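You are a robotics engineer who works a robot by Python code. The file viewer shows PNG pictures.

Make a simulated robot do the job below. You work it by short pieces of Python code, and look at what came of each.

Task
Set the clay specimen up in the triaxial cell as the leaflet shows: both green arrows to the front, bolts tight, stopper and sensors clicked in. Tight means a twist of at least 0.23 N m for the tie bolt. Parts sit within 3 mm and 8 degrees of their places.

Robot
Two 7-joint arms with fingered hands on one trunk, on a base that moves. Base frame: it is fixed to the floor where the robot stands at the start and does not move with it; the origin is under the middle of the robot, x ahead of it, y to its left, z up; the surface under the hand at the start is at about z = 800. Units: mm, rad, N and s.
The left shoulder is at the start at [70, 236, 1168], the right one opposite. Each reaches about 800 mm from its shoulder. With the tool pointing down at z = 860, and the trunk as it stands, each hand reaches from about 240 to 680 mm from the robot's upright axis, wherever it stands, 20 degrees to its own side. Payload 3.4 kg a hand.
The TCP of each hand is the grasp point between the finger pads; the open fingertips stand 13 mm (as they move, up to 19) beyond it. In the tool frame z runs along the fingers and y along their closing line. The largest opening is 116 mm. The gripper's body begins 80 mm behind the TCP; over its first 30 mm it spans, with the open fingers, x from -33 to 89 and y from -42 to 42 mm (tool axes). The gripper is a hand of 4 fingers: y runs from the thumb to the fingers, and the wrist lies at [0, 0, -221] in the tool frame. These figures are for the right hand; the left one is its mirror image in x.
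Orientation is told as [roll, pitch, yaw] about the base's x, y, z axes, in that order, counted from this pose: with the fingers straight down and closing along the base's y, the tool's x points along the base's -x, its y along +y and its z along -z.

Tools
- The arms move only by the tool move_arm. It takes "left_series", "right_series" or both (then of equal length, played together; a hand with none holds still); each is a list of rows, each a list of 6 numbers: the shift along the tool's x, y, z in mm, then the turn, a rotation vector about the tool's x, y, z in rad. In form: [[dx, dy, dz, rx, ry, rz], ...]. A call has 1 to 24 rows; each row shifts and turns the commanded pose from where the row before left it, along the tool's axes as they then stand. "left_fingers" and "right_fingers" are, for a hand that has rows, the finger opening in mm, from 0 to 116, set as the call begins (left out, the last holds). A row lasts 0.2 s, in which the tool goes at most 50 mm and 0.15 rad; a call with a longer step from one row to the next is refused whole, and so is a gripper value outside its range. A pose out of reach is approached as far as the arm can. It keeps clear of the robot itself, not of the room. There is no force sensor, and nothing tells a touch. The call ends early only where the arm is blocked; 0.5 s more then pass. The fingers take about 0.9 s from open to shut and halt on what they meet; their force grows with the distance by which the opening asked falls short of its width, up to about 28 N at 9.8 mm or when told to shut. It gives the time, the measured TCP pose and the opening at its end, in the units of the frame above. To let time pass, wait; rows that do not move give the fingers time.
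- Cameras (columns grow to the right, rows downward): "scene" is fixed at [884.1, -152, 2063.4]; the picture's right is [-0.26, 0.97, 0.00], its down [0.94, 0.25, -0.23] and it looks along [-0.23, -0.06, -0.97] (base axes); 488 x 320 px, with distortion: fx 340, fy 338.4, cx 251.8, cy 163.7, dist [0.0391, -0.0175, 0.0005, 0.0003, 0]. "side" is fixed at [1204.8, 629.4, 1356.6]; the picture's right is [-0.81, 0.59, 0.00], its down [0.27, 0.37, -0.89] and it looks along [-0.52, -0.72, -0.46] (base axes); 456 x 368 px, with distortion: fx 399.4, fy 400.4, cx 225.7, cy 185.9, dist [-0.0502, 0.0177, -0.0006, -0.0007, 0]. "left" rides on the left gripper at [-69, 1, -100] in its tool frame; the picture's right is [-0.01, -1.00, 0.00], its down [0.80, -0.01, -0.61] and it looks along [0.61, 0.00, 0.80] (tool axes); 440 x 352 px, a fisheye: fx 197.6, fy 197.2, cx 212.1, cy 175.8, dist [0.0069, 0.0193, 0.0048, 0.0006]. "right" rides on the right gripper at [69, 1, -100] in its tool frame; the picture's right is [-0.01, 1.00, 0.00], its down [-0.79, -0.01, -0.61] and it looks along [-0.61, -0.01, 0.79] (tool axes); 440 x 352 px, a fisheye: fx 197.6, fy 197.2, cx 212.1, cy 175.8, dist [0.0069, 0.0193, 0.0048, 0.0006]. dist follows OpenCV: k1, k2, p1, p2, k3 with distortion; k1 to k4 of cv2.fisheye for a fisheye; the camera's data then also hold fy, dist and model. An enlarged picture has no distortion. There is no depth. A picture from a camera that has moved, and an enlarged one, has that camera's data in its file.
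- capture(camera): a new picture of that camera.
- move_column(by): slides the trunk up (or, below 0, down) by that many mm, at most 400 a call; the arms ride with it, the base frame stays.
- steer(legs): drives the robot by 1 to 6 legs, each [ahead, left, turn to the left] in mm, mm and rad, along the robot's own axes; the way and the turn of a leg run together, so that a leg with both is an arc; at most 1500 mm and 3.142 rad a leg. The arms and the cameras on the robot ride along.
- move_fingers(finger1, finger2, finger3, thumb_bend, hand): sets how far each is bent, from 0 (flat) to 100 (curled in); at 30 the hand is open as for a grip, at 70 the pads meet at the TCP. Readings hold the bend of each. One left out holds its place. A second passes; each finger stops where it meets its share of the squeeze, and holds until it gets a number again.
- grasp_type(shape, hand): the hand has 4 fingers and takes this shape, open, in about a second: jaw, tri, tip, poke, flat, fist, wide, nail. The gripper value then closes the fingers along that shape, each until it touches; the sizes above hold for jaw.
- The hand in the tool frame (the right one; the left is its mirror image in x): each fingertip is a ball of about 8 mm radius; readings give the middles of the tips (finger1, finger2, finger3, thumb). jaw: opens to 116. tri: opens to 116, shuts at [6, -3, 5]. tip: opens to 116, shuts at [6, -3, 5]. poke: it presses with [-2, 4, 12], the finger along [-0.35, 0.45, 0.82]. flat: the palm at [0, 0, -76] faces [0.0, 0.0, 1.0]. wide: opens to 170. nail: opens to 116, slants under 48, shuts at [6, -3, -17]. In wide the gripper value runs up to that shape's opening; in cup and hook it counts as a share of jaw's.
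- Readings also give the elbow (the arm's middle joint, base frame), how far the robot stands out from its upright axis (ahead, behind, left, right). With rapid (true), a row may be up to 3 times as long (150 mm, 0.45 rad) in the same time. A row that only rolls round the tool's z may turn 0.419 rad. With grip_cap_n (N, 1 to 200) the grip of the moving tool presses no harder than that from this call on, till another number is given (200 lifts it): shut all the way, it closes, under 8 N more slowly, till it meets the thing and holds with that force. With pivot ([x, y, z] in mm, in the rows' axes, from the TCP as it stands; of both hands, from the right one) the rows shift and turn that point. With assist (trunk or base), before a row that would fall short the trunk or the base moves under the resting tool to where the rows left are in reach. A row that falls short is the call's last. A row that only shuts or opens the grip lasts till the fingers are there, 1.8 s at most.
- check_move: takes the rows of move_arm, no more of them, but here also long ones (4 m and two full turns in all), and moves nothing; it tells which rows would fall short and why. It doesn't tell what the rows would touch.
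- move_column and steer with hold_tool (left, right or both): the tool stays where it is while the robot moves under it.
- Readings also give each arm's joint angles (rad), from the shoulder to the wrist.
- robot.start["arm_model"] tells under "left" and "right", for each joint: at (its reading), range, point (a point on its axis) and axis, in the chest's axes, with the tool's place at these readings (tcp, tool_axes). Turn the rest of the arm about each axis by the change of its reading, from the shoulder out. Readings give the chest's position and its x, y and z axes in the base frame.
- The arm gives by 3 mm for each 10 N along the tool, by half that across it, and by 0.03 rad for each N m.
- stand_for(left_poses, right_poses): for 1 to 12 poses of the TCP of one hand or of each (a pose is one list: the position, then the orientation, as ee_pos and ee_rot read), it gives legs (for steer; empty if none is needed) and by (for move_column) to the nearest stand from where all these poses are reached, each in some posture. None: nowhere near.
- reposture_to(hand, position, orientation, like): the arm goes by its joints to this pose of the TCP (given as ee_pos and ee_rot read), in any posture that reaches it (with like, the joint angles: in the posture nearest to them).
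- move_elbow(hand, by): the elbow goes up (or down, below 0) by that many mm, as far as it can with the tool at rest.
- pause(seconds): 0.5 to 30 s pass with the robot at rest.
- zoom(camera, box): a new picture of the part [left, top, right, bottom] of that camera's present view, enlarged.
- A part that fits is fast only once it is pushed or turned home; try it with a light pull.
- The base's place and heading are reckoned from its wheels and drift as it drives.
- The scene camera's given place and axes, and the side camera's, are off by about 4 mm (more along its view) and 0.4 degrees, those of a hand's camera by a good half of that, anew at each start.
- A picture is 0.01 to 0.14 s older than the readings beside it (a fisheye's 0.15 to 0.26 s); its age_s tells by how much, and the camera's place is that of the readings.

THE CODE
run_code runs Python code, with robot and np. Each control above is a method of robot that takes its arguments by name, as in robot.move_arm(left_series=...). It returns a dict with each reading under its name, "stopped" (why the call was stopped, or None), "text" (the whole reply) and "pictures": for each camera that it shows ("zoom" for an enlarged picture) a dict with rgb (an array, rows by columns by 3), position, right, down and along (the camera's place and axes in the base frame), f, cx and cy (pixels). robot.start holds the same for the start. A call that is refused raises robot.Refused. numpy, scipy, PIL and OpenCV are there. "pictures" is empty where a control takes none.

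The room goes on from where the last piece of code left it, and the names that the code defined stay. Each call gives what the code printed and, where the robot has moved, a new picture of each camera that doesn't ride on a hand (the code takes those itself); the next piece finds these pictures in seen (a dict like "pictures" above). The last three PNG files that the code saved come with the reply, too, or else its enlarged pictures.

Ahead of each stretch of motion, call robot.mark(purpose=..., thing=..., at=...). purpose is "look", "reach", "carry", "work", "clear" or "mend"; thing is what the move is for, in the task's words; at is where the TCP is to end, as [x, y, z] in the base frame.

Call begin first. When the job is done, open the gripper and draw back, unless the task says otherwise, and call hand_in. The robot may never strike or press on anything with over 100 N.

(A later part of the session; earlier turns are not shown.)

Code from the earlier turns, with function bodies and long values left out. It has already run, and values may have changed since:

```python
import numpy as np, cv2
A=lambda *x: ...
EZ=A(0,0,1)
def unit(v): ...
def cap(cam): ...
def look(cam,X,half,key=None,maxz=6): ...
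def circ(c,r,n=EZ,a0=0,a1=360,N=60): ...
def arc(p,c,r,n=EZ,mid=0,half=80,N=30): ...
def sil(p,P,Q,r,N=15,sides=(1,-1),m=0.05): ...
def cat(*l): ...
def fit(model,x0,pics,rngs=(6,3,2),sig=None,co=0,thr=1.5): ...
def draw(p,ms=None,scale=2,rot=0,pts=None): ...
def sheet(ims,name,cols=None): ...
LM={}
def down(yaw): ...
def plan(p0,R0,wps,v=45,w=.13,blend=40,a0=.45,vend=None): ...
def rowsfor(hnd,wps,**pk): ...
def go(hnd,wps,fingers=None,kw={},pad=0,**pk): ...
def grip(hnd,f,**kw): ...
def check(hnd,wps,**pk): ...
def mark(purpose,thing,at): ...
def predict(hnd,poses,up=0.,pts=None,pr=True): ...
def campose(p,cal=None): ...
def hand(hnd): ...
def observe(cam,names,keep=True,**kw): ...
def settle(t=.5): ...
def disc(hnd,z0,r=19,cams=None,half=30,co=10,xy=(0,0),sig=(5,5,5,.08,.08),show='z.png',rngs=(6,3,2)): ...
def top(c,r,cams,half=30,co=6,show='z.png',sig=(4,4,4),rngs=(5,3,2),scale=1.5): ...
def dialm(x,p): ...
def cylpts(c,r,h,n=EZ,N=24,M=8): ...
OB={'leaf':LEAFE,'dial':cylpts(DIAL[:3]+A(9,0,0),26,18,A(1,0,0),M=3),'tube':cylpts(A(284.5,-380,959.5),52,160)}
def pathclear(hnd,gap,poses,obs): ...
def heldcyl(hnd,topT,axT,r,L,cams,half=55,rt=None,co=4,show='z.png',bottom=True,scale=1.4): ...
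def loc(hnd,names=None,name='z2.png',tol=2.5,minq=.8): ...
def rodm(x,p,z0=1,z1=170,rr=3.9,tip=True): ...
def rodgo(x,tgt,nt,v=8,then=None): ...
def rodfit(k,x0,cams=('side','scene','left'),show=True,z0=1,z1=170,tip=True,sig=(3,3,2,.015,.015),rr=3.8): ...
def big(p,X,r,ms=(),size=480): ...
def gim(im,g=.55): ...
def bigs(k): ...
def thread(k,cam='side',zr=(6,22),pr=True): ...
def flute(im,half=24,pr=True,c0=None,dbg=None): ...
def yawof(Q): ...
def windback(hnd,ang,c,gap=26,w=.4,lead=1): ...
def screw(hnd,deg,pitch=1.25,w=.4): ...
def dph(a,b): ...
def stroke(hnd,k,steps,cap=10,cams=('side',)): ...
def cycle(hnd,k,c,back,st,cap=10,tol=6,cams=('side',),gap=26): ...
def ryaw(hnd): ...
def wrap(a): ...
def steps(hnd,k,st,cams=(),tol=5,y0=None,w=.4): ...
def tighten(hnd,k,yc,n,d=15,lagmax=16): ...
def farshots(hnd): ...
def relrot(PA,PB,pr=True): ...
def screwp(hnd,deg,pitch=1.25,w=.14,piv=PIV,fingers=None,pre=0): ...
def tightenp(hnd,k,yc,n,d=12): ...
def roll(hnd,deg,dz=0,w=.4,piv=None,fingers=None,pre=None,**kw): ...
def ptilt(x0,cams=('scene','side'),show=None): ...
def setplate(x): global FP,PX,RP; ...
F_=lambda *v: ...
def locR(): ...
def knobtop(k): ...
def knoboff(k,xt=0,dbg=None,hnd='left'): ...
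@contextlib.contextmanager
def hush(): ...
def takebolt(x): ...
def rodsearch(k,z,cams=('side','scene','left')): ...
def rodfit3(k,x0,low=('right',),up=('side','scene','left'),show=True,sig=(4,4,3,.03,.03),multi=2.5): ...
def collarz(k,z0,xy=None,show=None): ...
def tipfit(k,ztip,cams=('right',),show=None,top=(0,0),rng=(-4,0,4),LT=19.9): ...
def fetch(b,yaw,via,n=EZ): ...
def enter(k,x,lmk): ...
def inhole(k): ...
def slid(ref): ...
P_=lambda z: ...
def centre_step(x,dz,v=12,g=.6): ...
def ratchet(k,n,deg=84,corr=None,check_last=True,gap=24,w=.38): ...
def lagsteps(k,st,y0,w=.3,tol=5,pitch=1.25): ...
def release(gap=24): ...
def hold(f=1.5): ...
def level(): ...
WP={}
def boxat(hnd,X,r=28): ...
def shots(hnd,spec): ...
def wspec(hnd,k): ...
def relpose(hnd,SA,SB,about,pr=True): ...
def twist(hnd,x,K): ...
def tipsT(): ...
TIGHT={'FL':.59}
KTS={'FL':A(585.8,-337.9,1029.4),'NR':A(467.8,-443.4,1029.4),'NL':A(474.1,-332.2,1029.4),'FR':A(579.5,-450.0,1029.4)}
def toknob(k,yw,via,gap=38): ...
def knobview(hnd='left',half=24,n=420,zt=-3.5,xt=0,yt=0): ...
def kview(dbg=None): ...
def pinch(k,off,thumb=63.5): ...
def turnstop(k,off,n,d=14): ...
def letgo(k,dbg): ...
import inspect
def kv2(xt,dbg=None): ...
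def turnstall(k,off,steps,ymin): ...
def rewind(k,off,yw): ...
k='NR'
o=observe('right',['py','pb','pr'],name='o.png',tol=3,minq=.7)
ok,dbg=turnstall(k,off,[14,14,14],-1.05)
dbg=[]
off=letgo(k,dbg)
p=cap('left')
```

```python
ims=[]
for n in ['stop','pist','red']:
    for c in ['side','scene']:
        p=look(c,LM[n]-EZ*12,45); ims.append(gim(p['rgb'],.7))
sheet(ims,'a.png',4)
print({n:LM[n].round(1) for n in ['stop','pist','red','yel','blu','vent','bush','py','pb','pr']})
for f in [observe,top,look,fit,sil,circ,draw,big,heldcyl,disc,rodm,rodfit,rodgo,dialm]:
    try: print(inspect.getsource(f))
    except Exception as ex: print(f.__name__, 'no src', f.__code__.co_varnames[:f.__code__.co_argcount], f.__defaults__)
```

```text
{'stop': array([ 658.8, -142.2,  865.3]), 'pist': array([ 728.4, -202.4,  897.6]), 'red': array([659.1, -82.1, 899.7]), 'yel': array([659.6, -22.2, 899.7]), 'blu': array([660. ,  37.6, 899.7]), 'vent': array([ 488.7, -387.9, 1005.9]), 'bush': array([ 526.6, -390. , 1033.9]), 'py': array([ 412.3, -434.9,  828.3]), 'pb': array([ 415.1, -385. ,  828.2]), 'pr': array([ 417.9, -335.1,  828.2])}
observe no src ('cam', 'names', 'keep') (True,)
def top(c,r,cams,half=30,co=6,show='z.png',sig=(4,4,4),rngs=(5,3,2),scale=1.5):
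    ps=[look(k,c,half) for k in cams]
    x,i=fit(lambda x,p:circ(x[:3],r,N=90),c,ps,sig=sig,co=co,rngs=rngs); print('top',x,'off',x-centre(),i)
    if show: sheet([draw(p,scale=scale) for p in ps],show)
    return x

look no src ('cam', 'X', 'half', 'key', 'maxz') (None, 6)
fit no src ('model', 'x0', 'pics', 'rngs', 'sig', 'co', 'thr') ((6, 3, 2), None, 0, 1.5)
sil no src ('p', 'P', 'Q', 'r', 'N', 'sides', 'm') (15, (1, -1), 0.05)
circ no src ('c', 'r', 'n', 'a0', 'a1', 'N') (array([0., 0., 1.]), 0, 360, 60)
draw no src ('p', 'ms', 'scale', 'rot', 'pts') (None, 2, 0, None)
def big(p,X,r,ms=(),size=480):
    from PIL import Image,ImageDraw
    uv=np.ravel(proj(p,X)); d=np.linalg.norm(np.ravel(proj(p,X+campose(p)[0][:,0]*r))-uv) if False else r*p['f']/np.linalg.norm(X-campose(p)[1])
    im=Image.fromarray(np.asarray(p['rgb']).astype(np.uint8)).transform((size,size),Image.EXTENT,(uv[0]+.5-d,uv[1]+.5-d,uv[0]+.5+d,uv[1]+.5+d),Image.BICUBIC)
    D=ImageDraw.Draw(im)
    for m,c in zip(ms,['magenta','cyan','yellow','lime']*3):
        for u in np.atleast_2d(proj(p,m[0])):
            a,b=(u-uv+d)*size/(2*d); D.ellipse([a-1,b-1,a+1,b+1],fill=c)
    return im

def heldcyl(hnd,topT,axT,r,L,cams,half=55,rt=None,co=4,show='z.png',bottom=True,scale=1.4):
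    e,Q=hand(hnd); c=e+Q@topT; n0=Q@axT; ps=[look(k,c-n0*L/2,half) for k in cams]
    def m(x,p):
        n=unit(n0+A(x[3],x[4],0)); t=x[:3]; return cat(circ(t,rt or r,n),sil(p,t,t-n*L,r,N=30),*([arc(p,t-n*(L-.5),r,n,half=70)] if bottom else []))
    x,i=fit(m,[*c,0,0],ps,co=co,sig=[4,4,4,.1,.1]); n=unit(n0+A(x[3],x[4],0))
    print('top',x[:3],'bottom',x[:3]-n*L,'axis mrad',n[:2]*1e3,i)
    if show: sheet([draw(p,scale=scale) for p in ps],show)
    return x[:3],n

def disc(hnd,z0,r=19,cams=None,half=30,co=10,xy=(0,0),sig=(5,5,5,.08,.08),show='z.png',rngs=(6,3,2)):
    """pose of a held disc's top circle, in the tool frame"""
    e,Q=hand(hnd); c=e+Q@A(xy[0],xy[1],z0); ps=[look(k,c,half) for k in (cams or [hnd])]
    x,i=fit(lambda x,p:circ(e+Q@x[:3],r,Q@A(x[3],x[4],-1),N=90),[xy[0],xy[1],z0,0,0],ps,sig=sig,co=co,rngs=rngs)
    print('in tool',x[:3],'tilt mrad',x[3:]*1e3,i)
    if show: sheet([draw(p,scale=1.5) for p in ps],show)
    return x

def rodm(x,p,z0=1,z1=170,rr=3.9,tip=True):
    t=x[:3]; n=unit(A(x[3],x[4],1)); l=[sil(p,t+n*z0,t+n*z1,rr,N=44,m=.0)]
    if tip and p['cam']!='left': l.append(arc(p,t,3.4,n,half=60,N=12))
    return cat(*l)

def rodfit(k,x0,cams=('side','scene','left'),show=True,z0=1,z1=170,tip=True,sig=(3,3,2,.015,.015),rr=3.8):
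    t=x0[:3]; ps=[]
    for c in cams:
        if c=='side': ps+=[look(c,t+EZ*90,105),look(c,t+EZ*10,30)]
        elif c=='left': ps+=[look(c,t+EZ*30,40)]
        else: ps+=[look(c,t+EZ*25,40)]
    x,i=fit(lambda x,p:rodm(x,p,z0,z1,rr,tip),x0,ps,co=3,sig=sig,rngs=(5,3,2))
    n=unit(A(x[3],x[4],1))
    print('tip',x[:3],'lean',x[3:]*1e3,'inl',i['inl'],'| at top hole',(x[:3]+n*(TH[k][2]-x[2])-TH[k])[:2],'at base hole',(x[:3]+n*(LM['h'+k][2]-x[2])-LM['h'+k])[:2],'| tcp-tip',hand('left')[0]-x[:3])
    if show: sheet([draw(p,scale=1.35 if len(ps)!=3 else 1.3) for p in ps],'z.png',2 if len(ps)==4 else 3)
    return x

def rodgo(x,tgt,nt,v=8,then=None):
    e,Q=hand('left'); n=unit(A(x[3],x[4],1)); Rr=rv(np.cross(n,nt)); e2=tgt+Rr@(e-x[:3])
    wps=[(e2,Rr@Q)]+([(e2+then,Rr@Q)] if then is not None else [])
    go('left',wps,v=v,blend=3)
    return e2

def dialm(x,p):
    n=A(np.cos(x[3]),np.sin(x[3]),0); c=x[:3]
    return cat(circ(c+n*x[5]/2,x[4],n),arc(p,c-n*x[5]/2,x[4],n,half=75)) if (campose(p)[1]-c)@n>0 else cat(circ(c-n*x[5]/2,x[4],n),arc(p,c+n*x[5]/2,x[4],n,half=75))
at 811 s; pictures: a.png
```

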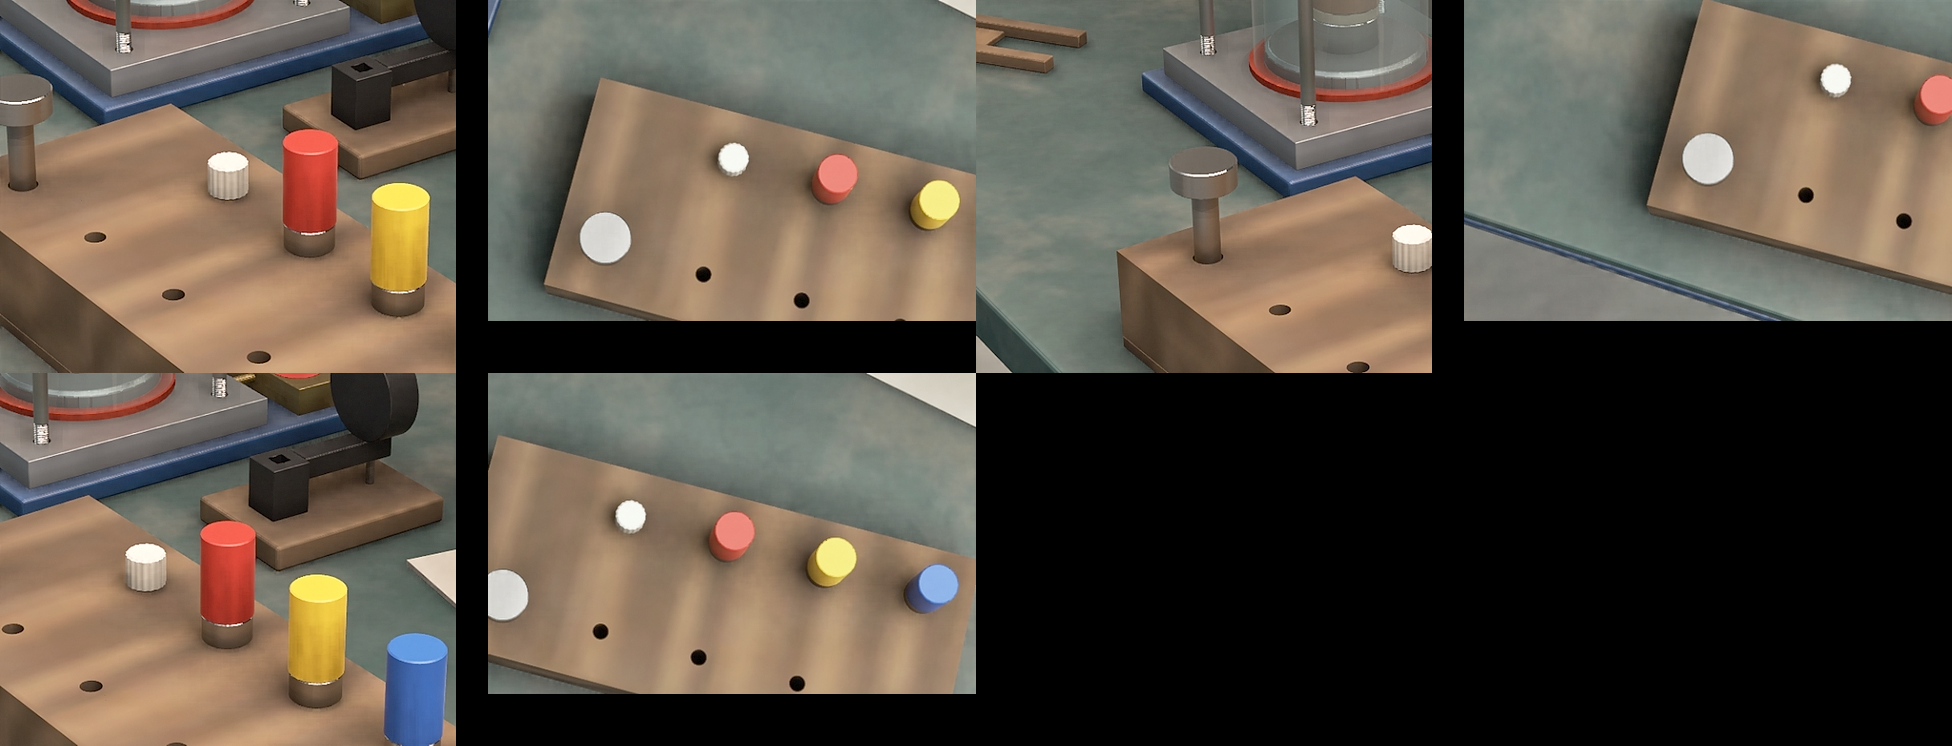

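```python
def cylm(x,p,r=None):
    t=x[:3]; r=r or x[3]; L=x[4]
    return cat(circ(t,r),sil(p,t,t-EZ*L,r,N=12),arc(p,t-EZ*L,r,half=70))
ps=[look(c,LM['stop']-EZ*8,25) for c in('side','scene')]
x,i=fit(cylm,[*LM['stop'],8.9,16],ps,sig=(2,2,2,1,3),co=3,rngs=(4,3,2)); print(x,i)
ims=[big(p,LM['stop']-EZ*8,22,[cylm(x,p)]) for p in ps]
def pistm(x,p):
    t=x[:3]; return cat(circ(t,x[3]),sil(p,t,t-EZ*x[4],x[3],N=12),arc(p,t-EZ*x[4],x[3],half=70),*([sil(p,t-EZ*22,t-EZ*48,x[5],N=20)] if p['cam']=='side' else []))
ps=[look(c,LM['pist']-EZ*20,35) for c in('side','scene')]
x,i=fit(pistm,[*LM['pist'],15,11,6],ps,sig=(2,2,2,1,3,1),co=3,rngs=(4,3,2)); print(x,i)
ims+=[big(p,LM['pist']-EZ*20,38,[pistm(x,p)]) for p in ps]
sheet(ims,'a.png',4)
print(list(OB))
OB['pist']=np.r_[cylpts(LM['pist'],15,12),cylpts(LM['pist']-EZ*12,6,38)]
for n in('red','yel','blu'): OB[n]=cylpts(LM[n],11.5,52)
def pinchpose(P,R): return P-R@A(-19,0,5),R
for yw in np.arange(-1.9,1.7,.2):
    print(round(yw,1),{a:b[0] for a,b in pathclear('left',32,[pinchpose(LM['stop']-EZ*5.8,down(yw))],{n_:OB[n_] for n_ in('pist','red')}).items()},
      {a:b[0] for a,b in pathclear('left',28,[pinchpose(LM['vent']+EZ*10.5,down(yw))],{n_:OB[n_] for n_ in('post','bush','kNL','kNR')}).items()})
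```

```text
[ 658.78 -142.13  865.44    8.82   15.68] {'inl': 0.85, 'med': 0.23, 'sd': array([0.07, 0.07, 0.09, 0.04, 0.15])}
[ 728.58 -202.3   898.27   14.6    11.59    5.93] {'inl': 0.79, 'med': 0.23, 'sd': array([0.06, 0.07, 0.1 , 0.06, 0.15, 0.05])}
['leaf', 'dial', 'tube', 'spec', 'b4', 'blu', 'rack', 'rails', 'table', 'post', 'topplate', 'stack', 'plate', 'LEAF', 'bush', 'kFL', 'kNR', 'kNL', 'kFR']
-1.9 {'pist': 19.3, 'red': 0.8} {'post': 19.8, 'bush': -5.0, 'kNL': -5.7, 'kNR': 40.3}
-1.7 {'pist': 29.0, 'red': 8.2} {'post': 21.9, 'bush': -6.0, 'kNL': -5.8, 'kNR': 36.0}
-1.5 {'pist': 39.8, 'red': 10.2} {'post': 22.6, 'bush': -5.8, 'kNL': -0.1, 'kNR': 30.9}
-1.3 {'pist': 51.1, 'red': 2.2} {'post': 28.0, 'bush': -6.3, 'kNL': 6.6, 'kNR': 24.5}
-1.1 {'pist': 56.7, 'red': -3.2} {'post': 36.7, 'bush': -5.7, 'kNL': -1.3, 'kNR': 17.6}
-0.9 {'pist': 54.3, 'red': -6.3} {'post': 47.0, 'bush': 0.9, 'kNL': -7.3, 'kNR': 10.7}
-0.7 {'pist': 53.6, 'red': -7.5} {'post': 42.3, 'bush': 6.4, 'kNL': -5.7, 'kNR': 4.9}
-0.5 {'pist': 54.5, 'red': -7.5} {'post': 34.0, 'bush': 10.8, 'kNL': -8.0, 'kNR': 1.5}
-0.3 {'pist': 57.1, 'red': -4.2} {'post': 28.0, 'bush': 15.1, 'kNL': -5.5, 'kNR': 1.1}
-0.1 {'pist': 49.6, 'red': -7.4} {'post': 25.2, 'bush': 19.1, 'kNL': 2.9, 'kNR': 3.4}
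0.1 {'pist': 38.4, 'red': -7.4} {'post': 26.3, 'bush': 17.1, 'kNL': 0.8, 'kNR': -0.4}
0.3 {'pist': 27.5, 'red': -3.6} {'post': 31.0, 'bush': 12.9, 'kNL': 0.1, 'kNR': -7.3}
0.5 {'pist': 18.3, 'red': 7.2} {'post': 38.4, 'bush': 8.6, 'kNL': 1.9, 'kNR': -7.0}
0.7 {'pist': 11.8, 'red': 17.7} {'post': 47.4, 'bush': 3.5, 'kNL': 6.5, 'kNR': -7.6}
0.9 {'pist': 10.3, 'red': 26.6} {'post': 41.3, 'bush': -2.6, 'kNL': 13.1, 'kNR': -3.0}
1.1 {'pist': 11.1, 'red': 34.0} {'post': 31.6, 'bush': -7.2, 'kNL': 19.9, 'kNR': 3.8}
1.3 {'pist': 1.7, 'red': 39.2} {'post': 24.6, 'bush': -5.6, 'kNL': 26.5, 'kNR': 4.6}
1.5 {'pist': -0.4, 'red': 43.9} {'post': 21.6, 'bush': -5.8, 'kNL': 32.2, 'kNR': -2.4}
at 811 s; pictures: a.png
```

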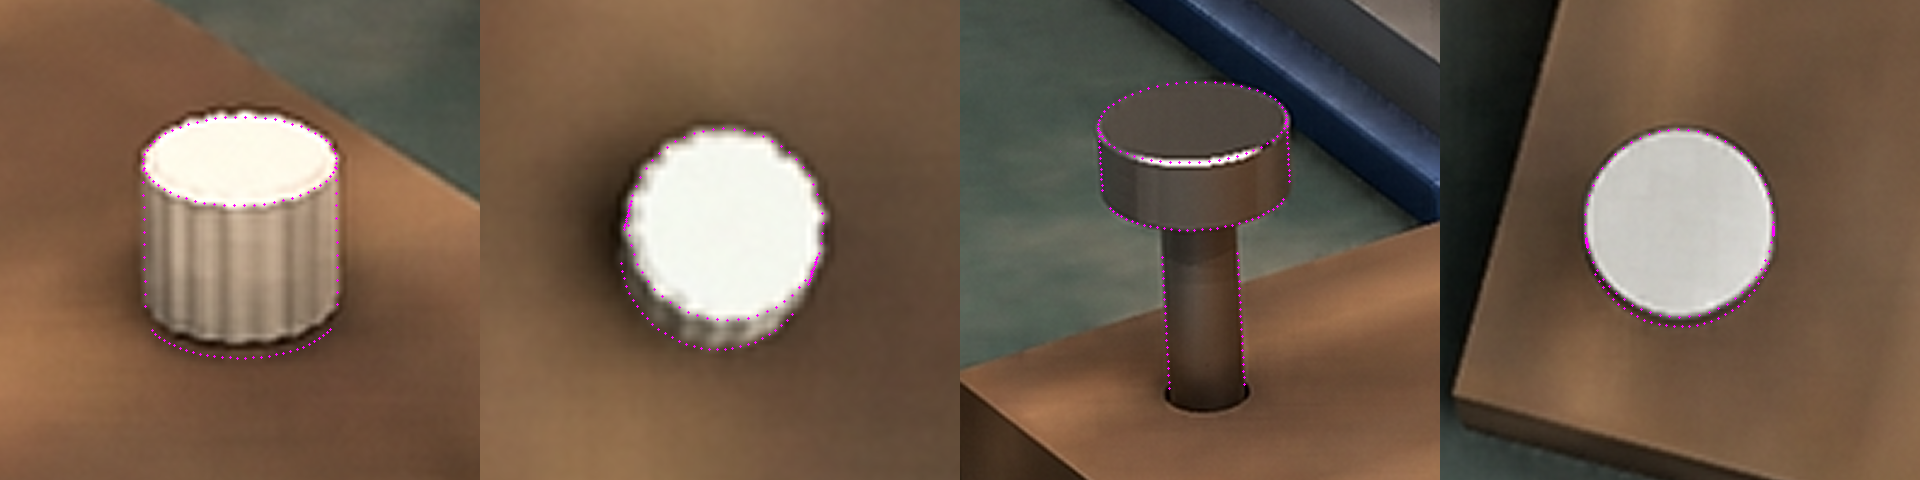

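```python
for g in (15,22):
  for yw in (-.2,-.14,-.08,-.02,.04):
    print(g,round(yw,2),{a:b for a,b in pathclear('left',g,[pinchpose(LM['vent']+EZ*9.5,down(yw))],{n_:OB[n_] for n_ in('kNL','kNR')}).items()})
e,Q=hand('left')
eS,QS=pinchpose(LM['stop']-EZ*4.5,down(.75))
wps=[(e+EZ*36,Q),(A(480,-330,1075),down(-.3)),(A(600,-200,1010),down(.5)),(eS+EZ*70,QS),(eS+EZ*30,QS)]
fine=plan(e,Q,wps,v=5,w=.05,blend=25); print({a:b[0] for a,b in pathclear('left',34,fine,{n_:OB[n_] for n_ in('post','bush','kFL','kFR','kNL','kNR','pist','red','leaf','plate')}).items()})
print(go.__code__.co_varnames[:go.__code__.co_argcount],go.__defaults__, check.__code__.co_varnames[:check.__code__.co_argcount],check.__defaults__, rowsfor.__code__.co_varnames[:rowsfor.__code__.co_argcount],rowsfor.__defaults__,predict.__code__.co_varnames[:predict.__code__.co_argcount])
r=rowsfor('left',wps,v=36,blend=25); print(len(r)); print(robot.check_move(left_series=r)['text'])
```

```text
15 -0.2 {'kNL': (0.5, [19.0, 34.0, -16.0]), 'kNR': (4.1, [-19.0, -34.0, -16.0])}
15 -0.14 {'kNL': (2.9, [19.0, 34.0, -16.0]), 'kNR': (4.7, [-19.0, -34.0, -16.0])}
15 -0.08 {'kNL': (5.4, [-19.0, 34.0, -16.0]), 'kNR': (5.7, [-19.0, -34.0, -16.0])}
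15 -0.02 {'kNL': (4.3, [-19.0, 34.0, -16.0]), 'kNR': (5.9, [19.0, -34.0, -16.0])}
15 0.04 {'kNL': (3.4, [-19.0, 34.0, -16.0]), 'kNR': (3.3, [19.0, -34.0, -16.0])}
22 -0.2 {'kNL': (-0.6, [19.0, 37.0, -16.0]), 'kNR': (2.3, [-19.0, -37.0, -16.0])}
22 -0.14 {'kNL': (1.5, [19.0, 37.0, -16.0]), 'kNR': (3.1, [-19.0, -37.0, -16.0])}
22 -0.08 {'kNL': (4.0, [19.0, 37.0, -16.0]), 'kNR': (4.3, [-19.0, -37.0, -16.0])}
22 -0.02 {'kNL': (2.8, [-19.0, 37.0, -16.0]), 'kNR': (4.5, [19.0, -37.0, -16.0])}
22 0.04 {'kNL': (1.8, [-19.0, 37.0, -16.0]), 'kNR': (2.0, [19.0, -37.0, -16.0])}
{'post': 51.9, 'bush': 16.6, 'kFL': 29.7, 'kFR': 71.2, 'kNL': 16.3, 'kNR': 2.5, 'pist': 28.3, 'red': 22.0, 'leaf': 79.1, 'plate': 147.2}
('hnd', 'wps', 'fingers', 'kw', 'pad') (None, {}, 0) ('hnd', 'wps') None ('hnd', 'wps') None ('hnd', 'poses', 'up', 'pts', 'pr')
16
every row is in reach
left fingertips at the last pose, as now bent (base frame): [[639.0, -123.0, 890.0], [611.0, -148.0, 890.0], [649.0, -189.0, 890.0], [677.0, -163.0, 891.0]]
at 811 s; pictures: scene, side
```

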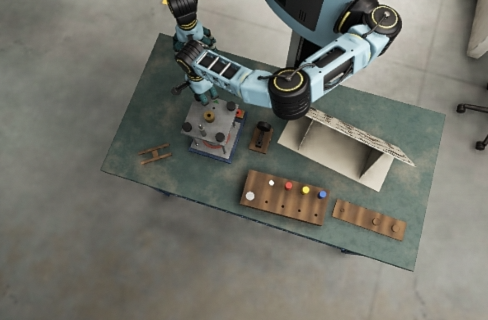

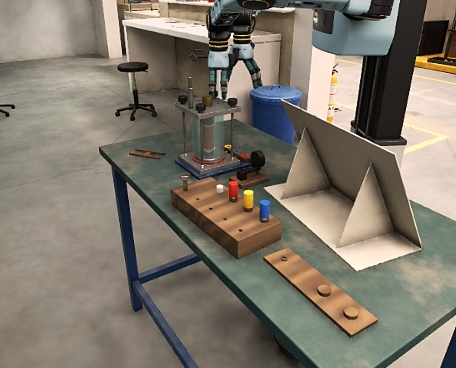

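```python
mark('reach','stopper',eS)
go('left',wps,v=36,blend=25); settle()
loc('left',['stop','red','pist','yel'])
p=look('left',LM['stop'],25); gim(p['rgb'],.8).save('a.png')
e,Q=hand('left'); print('stopper top in tool',(LM['stop']-e)@Q)
```

```text
left p [ 645.59 -154.13  893.6 ] rpy [  2.  -2. 750.] gap 38.4 elb [ 582.   85. 1298.] q [ 1.54  0.91 -2.19  1.73 -1.72  0.94  0.61] leaf 132 chestz 1321.0 t 815.4 
left located by ['red', 'pist', 'yel']
left p [ 644.71 -153.57  894.63] rpy [  2.  -2. 749.] gap 38.4 elb [ 583.   83. 1297.] q [ 1.54  0.9  -2.19  1.73 -1.72  0.94  0.61] leaf 132 chestz 1321.0 t 815.9 
stopper top in tool [-17.97  -1.34  29.4 ]
at 816 s; pictures: scene, side, z2.png, a.png
```

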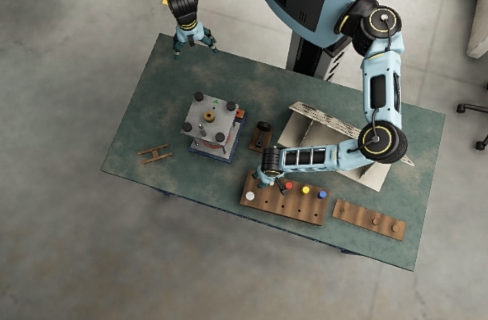

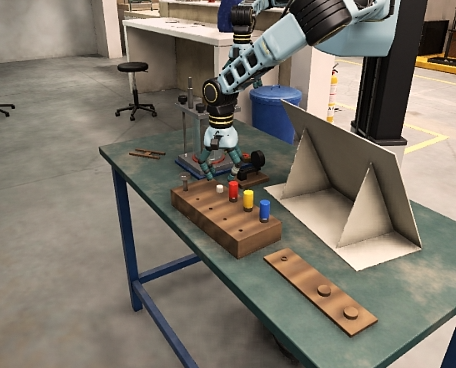

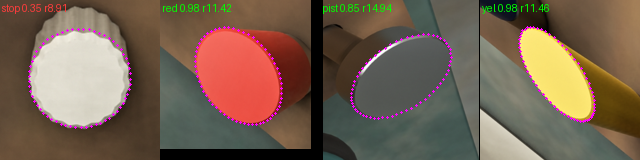

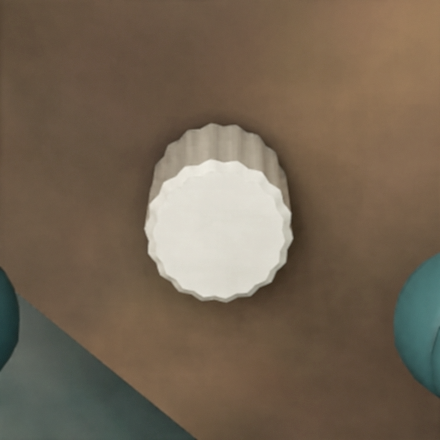

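```python
def stopm(x,p,stem=None):
    t=x[:3]; n=unit(A(x[3],x[4],1))
    l=[circ(t-n*.6,8.72,n),sil(p,t-n*1,t-n*13,8.75,N=14),arc(p,t-n*13.5,8.72,n,half=75)]
    if stem is not None and p['cam']!='left': l+=[sil(p,t-n*17,t-n*(14+stem-1.5),SR,N=14)]
    return cat(*l)
def stopfit(t0,cams,n0=(0,0),sig=(3,3,3,.05,.05),stem=None,name='a.png',rngs=(6,4,3,2)):
    ps=[look(c,t0-EZ*8,24) for c in cams]
    x,i=fit(lambda x,p:stopm(x,p,stem),[*t0,*n0],ps,sig=sig,co=3,rngs=rngs)
    e,Q=hand('left'); print('top',x[:3].round(2),'lean',(x[3:]*1e3).round(0),'in tool',((x[:3]-e)@Q).round(2),i['inl'])
    sheet([big(p,x[:3]-EZ*10,24,[stopm(x,p,stem)]) for p in ps],name,3); return x
x=stopfit(LM['stop'],['left','side'],sig=(3,3,1,.002,.002))
eS,QS=pinchpose(x[:3]-EZ*4.5,down(.75))
e,Q=hand('left')
go('left',[(A(*eS[:2],e[2]-12),QS),(eS,QS)],fingers=30,v=12,blend=4); settle()
loc('left',['red','pist','yel'])
x=stopfit(LM['stop'],['left','side'],sig=(3,3,1,.002,.002))
```

```text
top [ 658.93 -141.79  866.26] lean [0. 0.] in tool [-18.38  -1.1   28.4 ] 0.59
left p [ 643.9  -154.94  866.6 ] rpy [ -0.   5. 757.] gap 29.1 elb [ 584.   73. 1283.] q [ 1.46  0.86 -2.19  1.66 -1.73  0.88  0.61] leaf 121 chestz 1321.0 t 817.1 
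left located by []
left p [ 645.24 -154.74  866.85] rpy [ -2.   4. 755.] gap 29.1 elb [ 584.   73. 1283.] q [ 1.47  0.86 -2.19  1.66 -1.73  0.88  0.61] leaf 122 chestz 1321.0 t 817.6 
top [ 658.85 -142.13  865.91] lean [-0.  0.] in tool [-18.56  -0.15   0.86] 0.42
at 818 s; pictures: scene, side, z2.png, a.png
```

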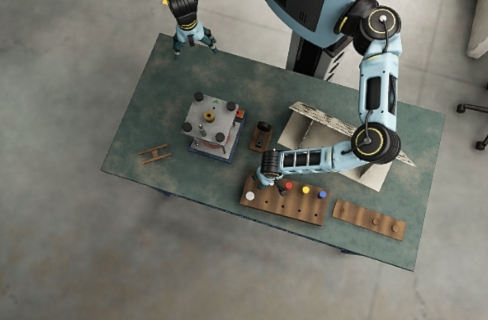

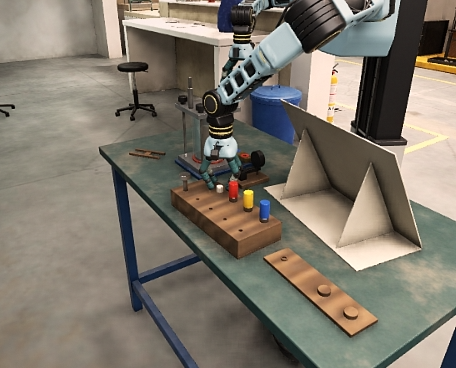

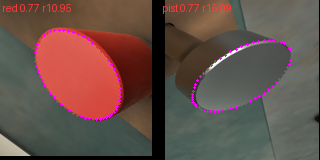

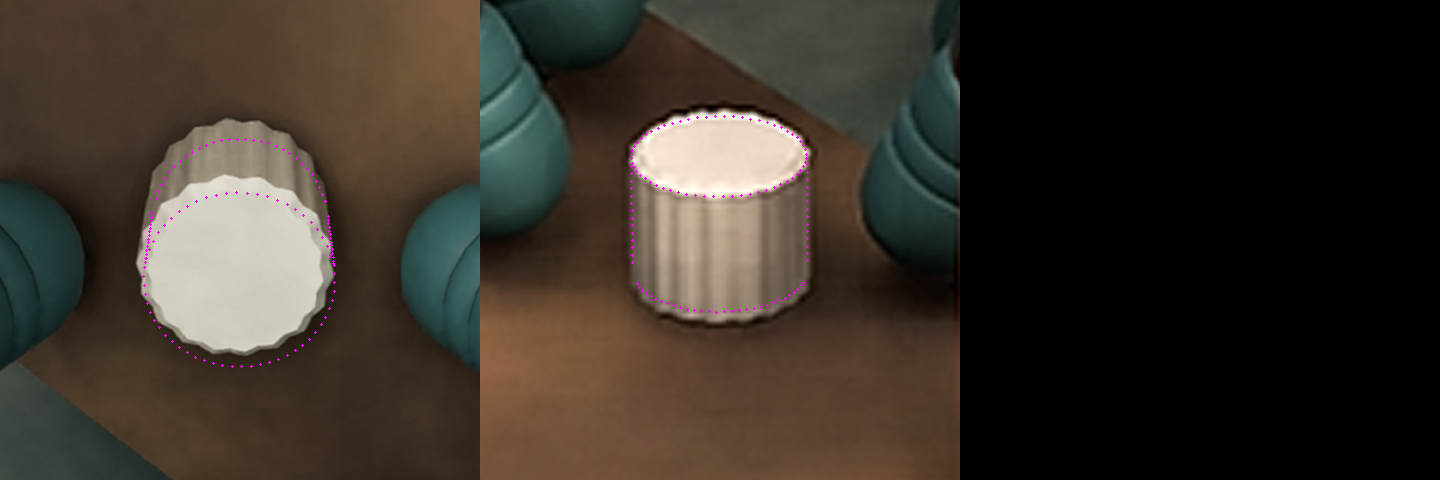

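```python
x=stopfit(LM['stop'],['left'],sig=(3,3,.3,.002,.002),name='b.png')
e,Q=hand('left'); t=(x[:3]-e)@Q; print(t)
assert abs(t[0]+19)<1.8
grip('left',6); settle(); print(tipsT())
x=stopfit(x[:3],['left'],sig=(3,3,.3,.002,.002),name='b.png')
mark('carry','stopper',pinchpose(LM['vent']+EZ*9.5,down(-.06))[0])
e,Q=hand('left'); tT=(x[:3]-e)@Q
go('left',[(e+EZ*12,Q),(e+EZ*40,Q)],v=12,blend=3); settle()
e,Q=hand('left'); p=look('side',e+Q@tT-EZ*16,30); p2=look('left',e+Q@tT-EZ*10,25)
sheet([big(p,e+Q@tT-EZ*14,28),big(p2,e+Q@tT-EZ*10,24)],'a.png',2)
```

```text
top [ 658.13 -143.13  861.9 ] lean [-0.  0.] in tool [-17.37  -0.38   4.88] 0.28
[-17.37  -0.38   4.88]
left p [ 644.   -154.84  866.7 ] rpy [ -2.   5. 757.] gap 13.7 elb [ 584.   73. 1283.] q [ 1.47  0.86 -2.19  1.66 -1.73  0.88  0.61] leaf 122 chestz 1320.9 t 818.8 
[[-18.4, 13.6, 3.3], [19.1, 4.4, 0.9], [18.9, -5.1, 1.3], [-19.1, -12.8, 3.2]]
top [ 658.85 -141.74  865.45] lean [-45.  -0.] in tool [-18.8    0.1    1.32] 0.25
left p [ 644.6  -156.43  907.6 ] rpy [ -2.   5. 757.] gap 12.9 elb [ 581.   90. 1301.] q [ 1.55  0.93 -2.16  1.76 -1.71  0.97  0.61] leaf 138 chestz 1321.0 t 821.1
at 822 s; pictures: scene, side, b.png, a.png
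```

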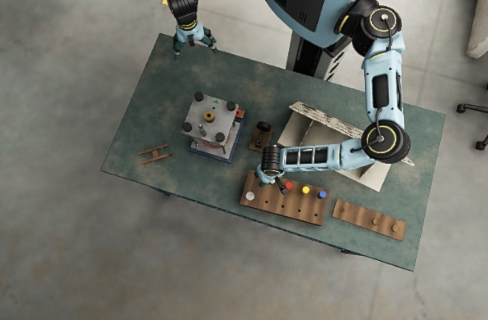

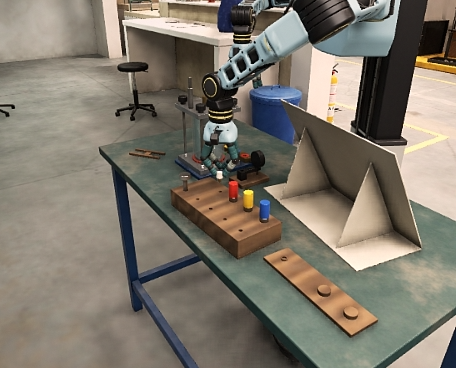

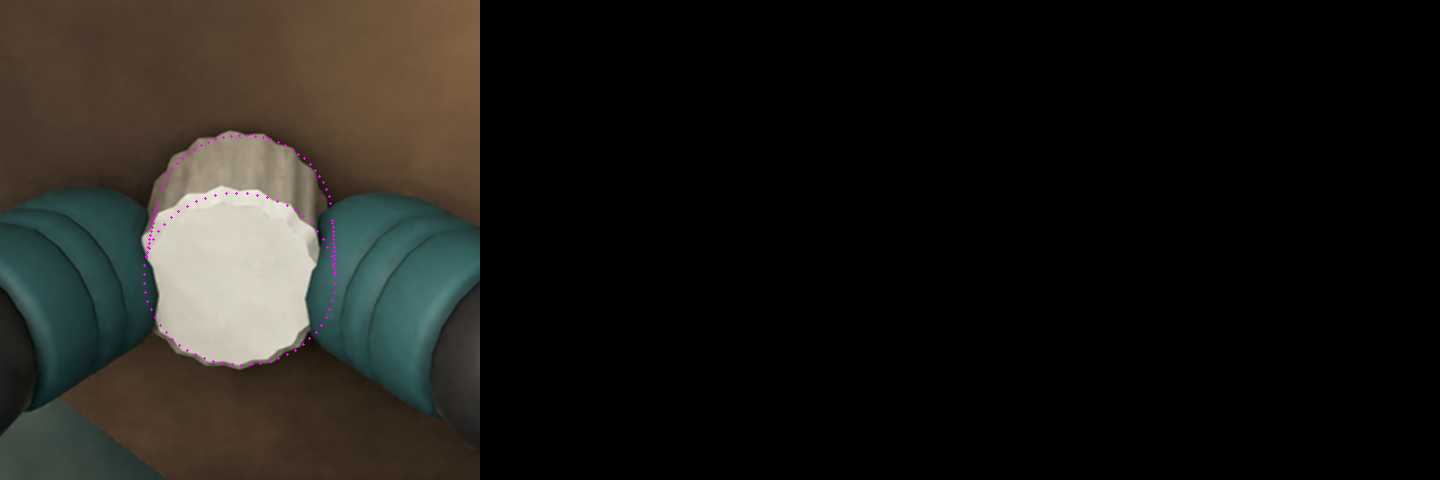

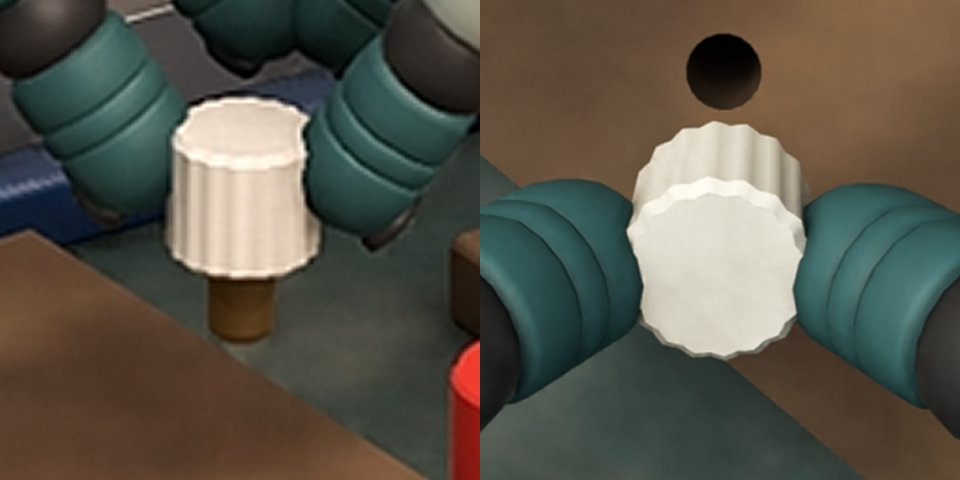

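```python
def stopm(x,p,stem=None):
    t=x[:3]; n=unit(A(x[3],x[4],1))
    if p['cam']=='left':
        return cat(arc(p,t-n*.7,8.72,n,half=50,N=20),arc(p,t-n*13.6,8.72,n,half=65),circ(t-n*.7,8.72,n,N=1)) if False else cat(*farnear(p,t-n*.7,8.72,n),arc(p,t-n*13.6,8.72,n,half=65))
    l=[*farnear(p,t-n*.4,8.72,n),sil(p,t-n*9,t-n*13,8.75,N=6),arc(p,t-n*13.8,8.72,n,half=75)]
    if stem is not None and p['cam']=='side': l+=[sil(p,t-n*17.5,t-n*(14+stem-1),SR,N=14),arc(p,t-n*(14+stem),SR-.3,n,half=60,N=10)]
    return cat(*l)
def farnear(p,c,r,n,half=50):
    # the parts of a rim that the two fingertips leave free
    m=circ(c,r,n,N=72); e,Q=hand('left'); d=(m[0]-c)@Q; keep=np.abs(d[:,1])<r*np.sin(np.radians(half))
    return [tuple(a[keep] for a in m)]
SR=3.9
m=circ(A(0,0,0),5); print(type(m),[np.shape(a) for a in m])
e,Q=hand('left'); t0=e+Q@A(-19.5,0,0)
ps=[look(c,t0-EZ*10,24) for c in('side','left')]
x,i=fit(lambda x,p:stopm(x,p,x[5]),[*t0,0,0,10.5],ps,sig=(2,2,2,.05,.05,3),co=3,rngs=(9,6,4,3,2)); print(x,i,((x[:3]-e)@Q))
sheet([big(p,x[:3]-EZ*10,24,[stopm(x,p,x[5])]) for p in ps],'a.png',3)
```

```text
<class 'tuple'> [(60, 3), (60, 3)]
[ 659.14 -142.19  906.44    0.     -0.     11.32] {'inl': 0.54, 'med': 0.57, 'sd': array([0.07, 0.08, 0.14, 0.  , 0.01, 0.19])} [-19.3    0.87   1.03]
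at 822 s; pictures: a.png
```

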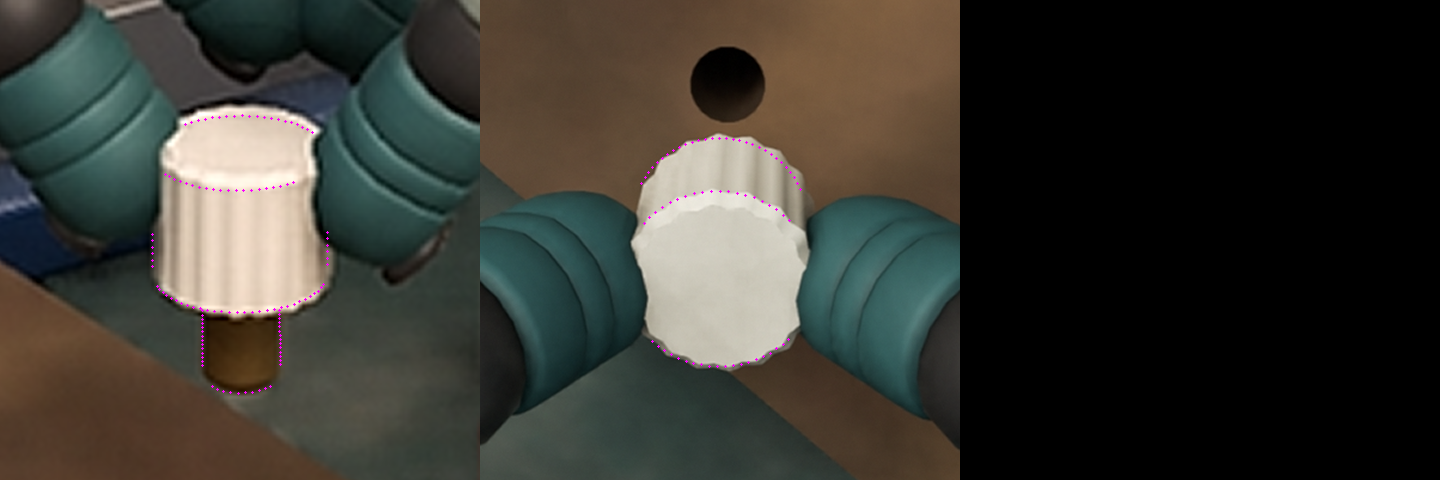

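```python
sT=A(-19.3,.6,.6); e,Q=hand('left'); QV=down(-.06)
def stoppose(tipP,R=QV): return tipP+EZ*25.3-R@sT,R
eh=stoppose(LM['vent']+EZ*7)[0]
wps=[(A(625,-180,985),down(.6)),(A(560,-262,1068),down(.25)),(A(*eh[:2],1078),QV),(eh,QV)]
fine=plan(e,Q,wps,v=5,w=.05,blend=22); obs={n_:OB[n_] for n_ in('post','bush','kFL','kFR','kNL','kNR','pist','red','leaf','plate')}
print({a:b[0] for a,b in pathclear('left',13,fine,obs).items()})
tipp=np.array([p_+R_@(sT+A(0,0,25.3)) for p_,R_ in fine])
from scipy.spatial import cKDTree
print({n_:round(cKDTree(np.asarray(obs[n_])[:,:3]).query(tipp)[0].min(),1) for n_ in obs})
r=rowsfor('left',wps,v=32,blend=22); print(len(r),robot.check_move(left_series=r)['text'])
```

```text
{'post': 32.6, 'bush': 16.7, 'kFL': 37.7, 'kFR': 77.1, 'kNL': 17.3, 'kNR': 17.5, 'pist': 40.6, 'red': 30.1, 'leaf': 95.0, 'plate': 156.6}
{'post': np.float64(74.3), 'bush': np.float64(22.1), 'kFL': np.float64(40.8), 'kFR': np.float64(95.5), 'kNL': np.float64(35.6), 'kNR': np.float64(44.8), 'pist': np.float64(76.1), 'red': np.float64(49.7), 'leaf': np.float64(170.5), 'plate': np.float64(184.9)}
15 every row is in reach
left fingertips at the last pose, as now bent (base frame): [[486.0, -374.0, 1034.0], [447.0, -381.0, 1037.0], [447.0, -391.0, 1037.0], [484.0, -401.0, 1034.0]]
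at 822 s; pictures: scene, side
```

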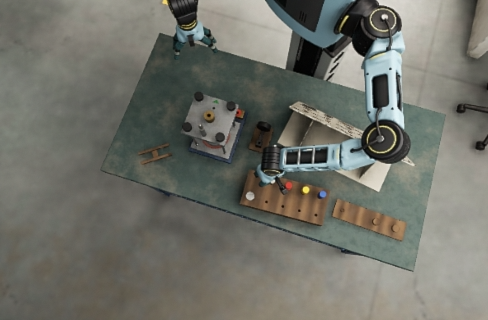

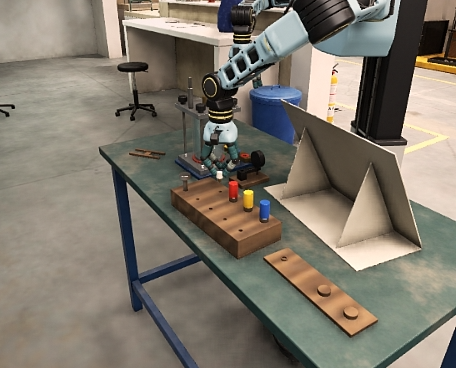

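```python
eh=stoppose(LM['vent']+EZ*18)[0]; wps[-1]=(eh,QV)
go('left',wps,v=32,blend=22); settle()
e,Q=hand('left'); t0=e+Q@sT
ps=[look('left',t0-EZ*22,32),look('side',t0-EZ*22,32),look('scene',t0-EZ*22,32)]
def m(p): return [stopm(A(*t0,0,0),p,11.3),circ(LM['vent'],4.4),circ(LM['bush'],16)]
sheet([big(p,t0-EZ*22,36,m(p),600) for p in ps],'a.png',3)
```

```text
left p [ 468.17 -386.01 1050.7 ] rpy [ -0.  -2. -54.] gap 12.8 elb [ 564. -107. 1353.] q [ 1.72  0.21 -1.87  1.7  -1.46  1.29  0.38] leaf 213 chestz 1321.4 t 825.6
at 826 s; pictures: scene, side, a.png
```

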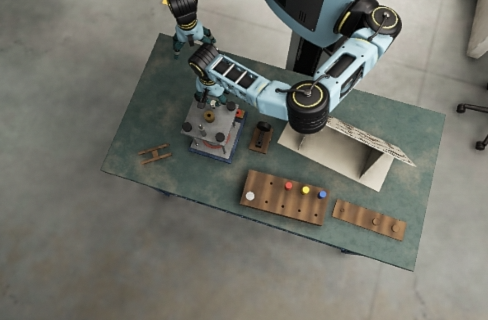

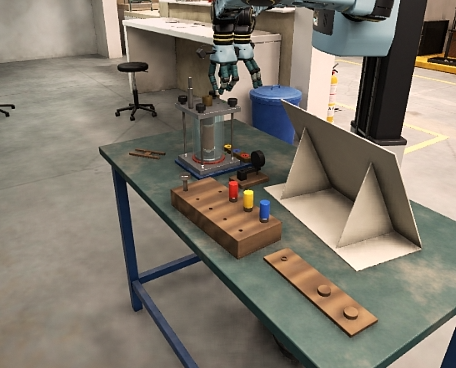

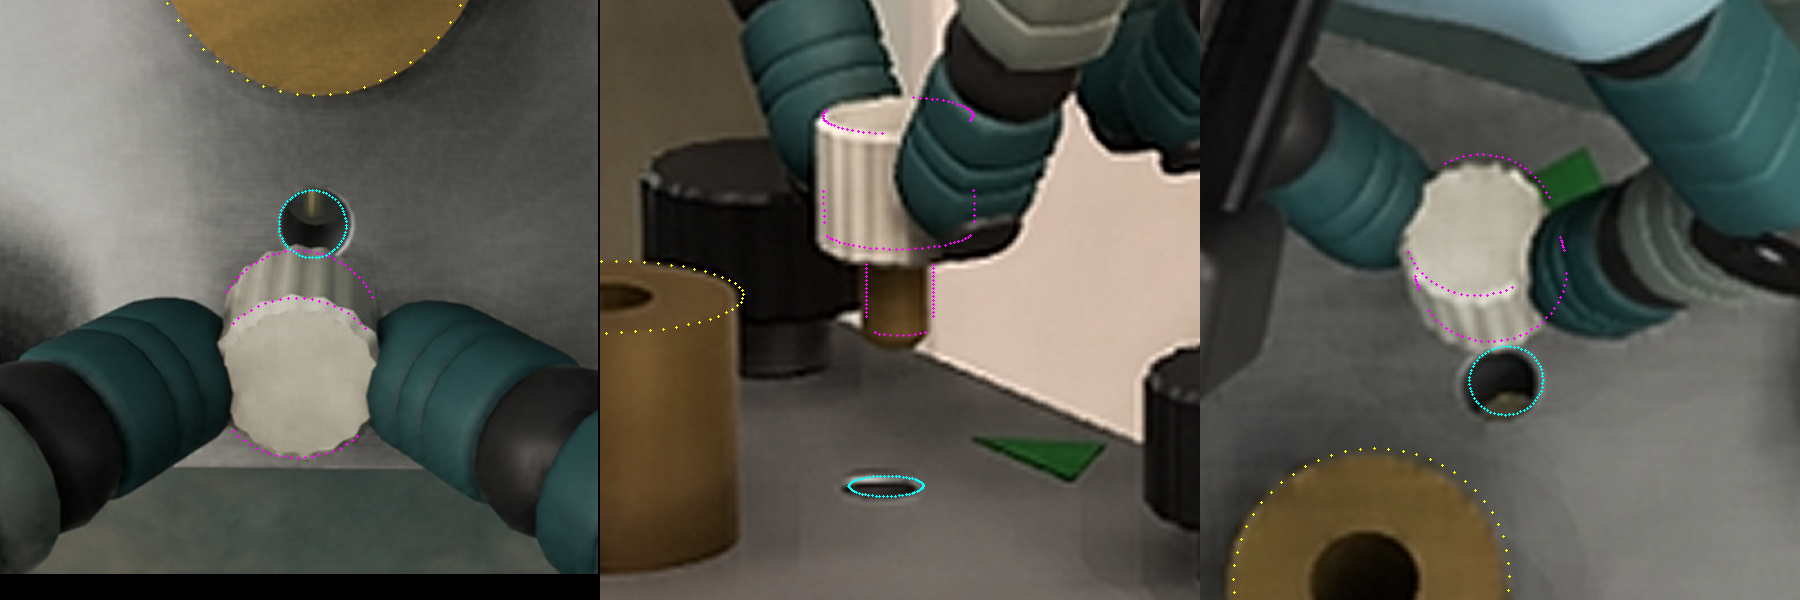

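```python
def sfit(t0,cams=('side','scene'),sig=(2,2,2,.02,.02),name='a.png',rngs=(8,5,3,2),extra=True):
    ps=[look(c,t0-EZ*16,30) for c in cams]
    def mm(x,p):
        t=x[:3]; n=unit(A(x[3],x[4],1)); e,Q=hand('left'); l=[]
        cam=campose(p)[1]
        def vis(m):
            # drop points hidden by the fingertips
            P=m[0]; keep=np.ones(len(P),bool)
            for tp in tipsT():
                for off_,rr in((A(0,0,0),9.5),(A(0,np.sign(tp[1])*7,-7),10),(A(0,np.sign(tp[1])*14,-14),10.5)):
                    c=e+Q@(A(*tp)+off_); d=P-cam; L=np.linalg.norm(d,axis=1); u=d/L[:,None]; s=(c-cam)@u.T
                    keep&=~((np.linalg.norm(np.cross(u,c-cam),axis=1)<rr)&(s<L+3))
            return keep
        parts=[circ(t-n*.5,8.8,n,N=60),sil(p,t-n*1.5,t-n*13,8.85,N=14),arc(p,t-n*13.7,8.8,n,half=75)]
        if p['cam']=='side': parts+=[sil(p,t-n*17,t-n*23.5,SR,N=14),arc(p,t-n*25.3,SR-.6,n,half=50,N=8)]
        m=cat(*parts); key=id(p)
        if key not in KEEP: KEEP[key]=vis(m)
        return tuple(a[KEEP[key]] for a in m)
    KEEP={}
    x,i=fit(mm,[*t0,0,0],ps,sig=sig,co=0,rngs=rngs); e,Q=hand('left')
    print(cams,'top',x[:3].round(2),'lean',(x[3:]*1e3).round(0),'in tool',((x[:3]-e)@Q).round(2),i['inl'])
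    return x,ps,[big(p,x[:3]-EZ*16,30,[mm(x,p),circ(LM['vent'],4.9)]) for p in ps]
x,ps,ims=sfit(t0+A(.5,-.5,-1.2))
v,i=fit(lambda x,p:circ(x,4.9),LM['vent'],ps,sig=(2,2,.3),co=0,rngs=(5,3,2)); print('vent',v,i)
xl,pl,iml=sfit(t0,('left',),sig=(2,2,.2,.002,.002))
vl,i=fit(lambda x,p:circ(x,4.9),LM['vent'],pl,sig=(2,2,.05),co=0,rngs=(8,5,3,2)); print('vent',vl,i)
ims2=[big(p,v,10,[circ(v,4.9)]) for p in ps]+[big(pl[0],vl,10,[circ(vl,4.9)])]
sheet(ims+iml+ims2,'a.png',3); print('offset fixed',(x[:3]-v)[:2],'left',(xl[:3]-vl)[:2])
```

```text
('side', 'scene') top [ 488.01 -386.87 1048.52] lean [ 1. -6.] in tool [-20.07   0.28   1.95] 0.76
vent [ 489.58 -387.88 1005.83] {'inl': 0.71, 'med': 0.39, 'sd': array([0.13, 0.13, 0.1 ])}
('left',) top [ 486.85 -386.53 1047.89] lean [-0.  0.] in tool [-18.89   0.55   2.58] 0.44
vent [ 488.54 -387.95 1005.85] {'inl': 0.38, 'med': 0.32, 'sd': array([0.06, 0.05, 0.04])}
offset fixed [-1.57  1.01] left [-1.69  1.43]
at 826 s; pictures: a.png
```

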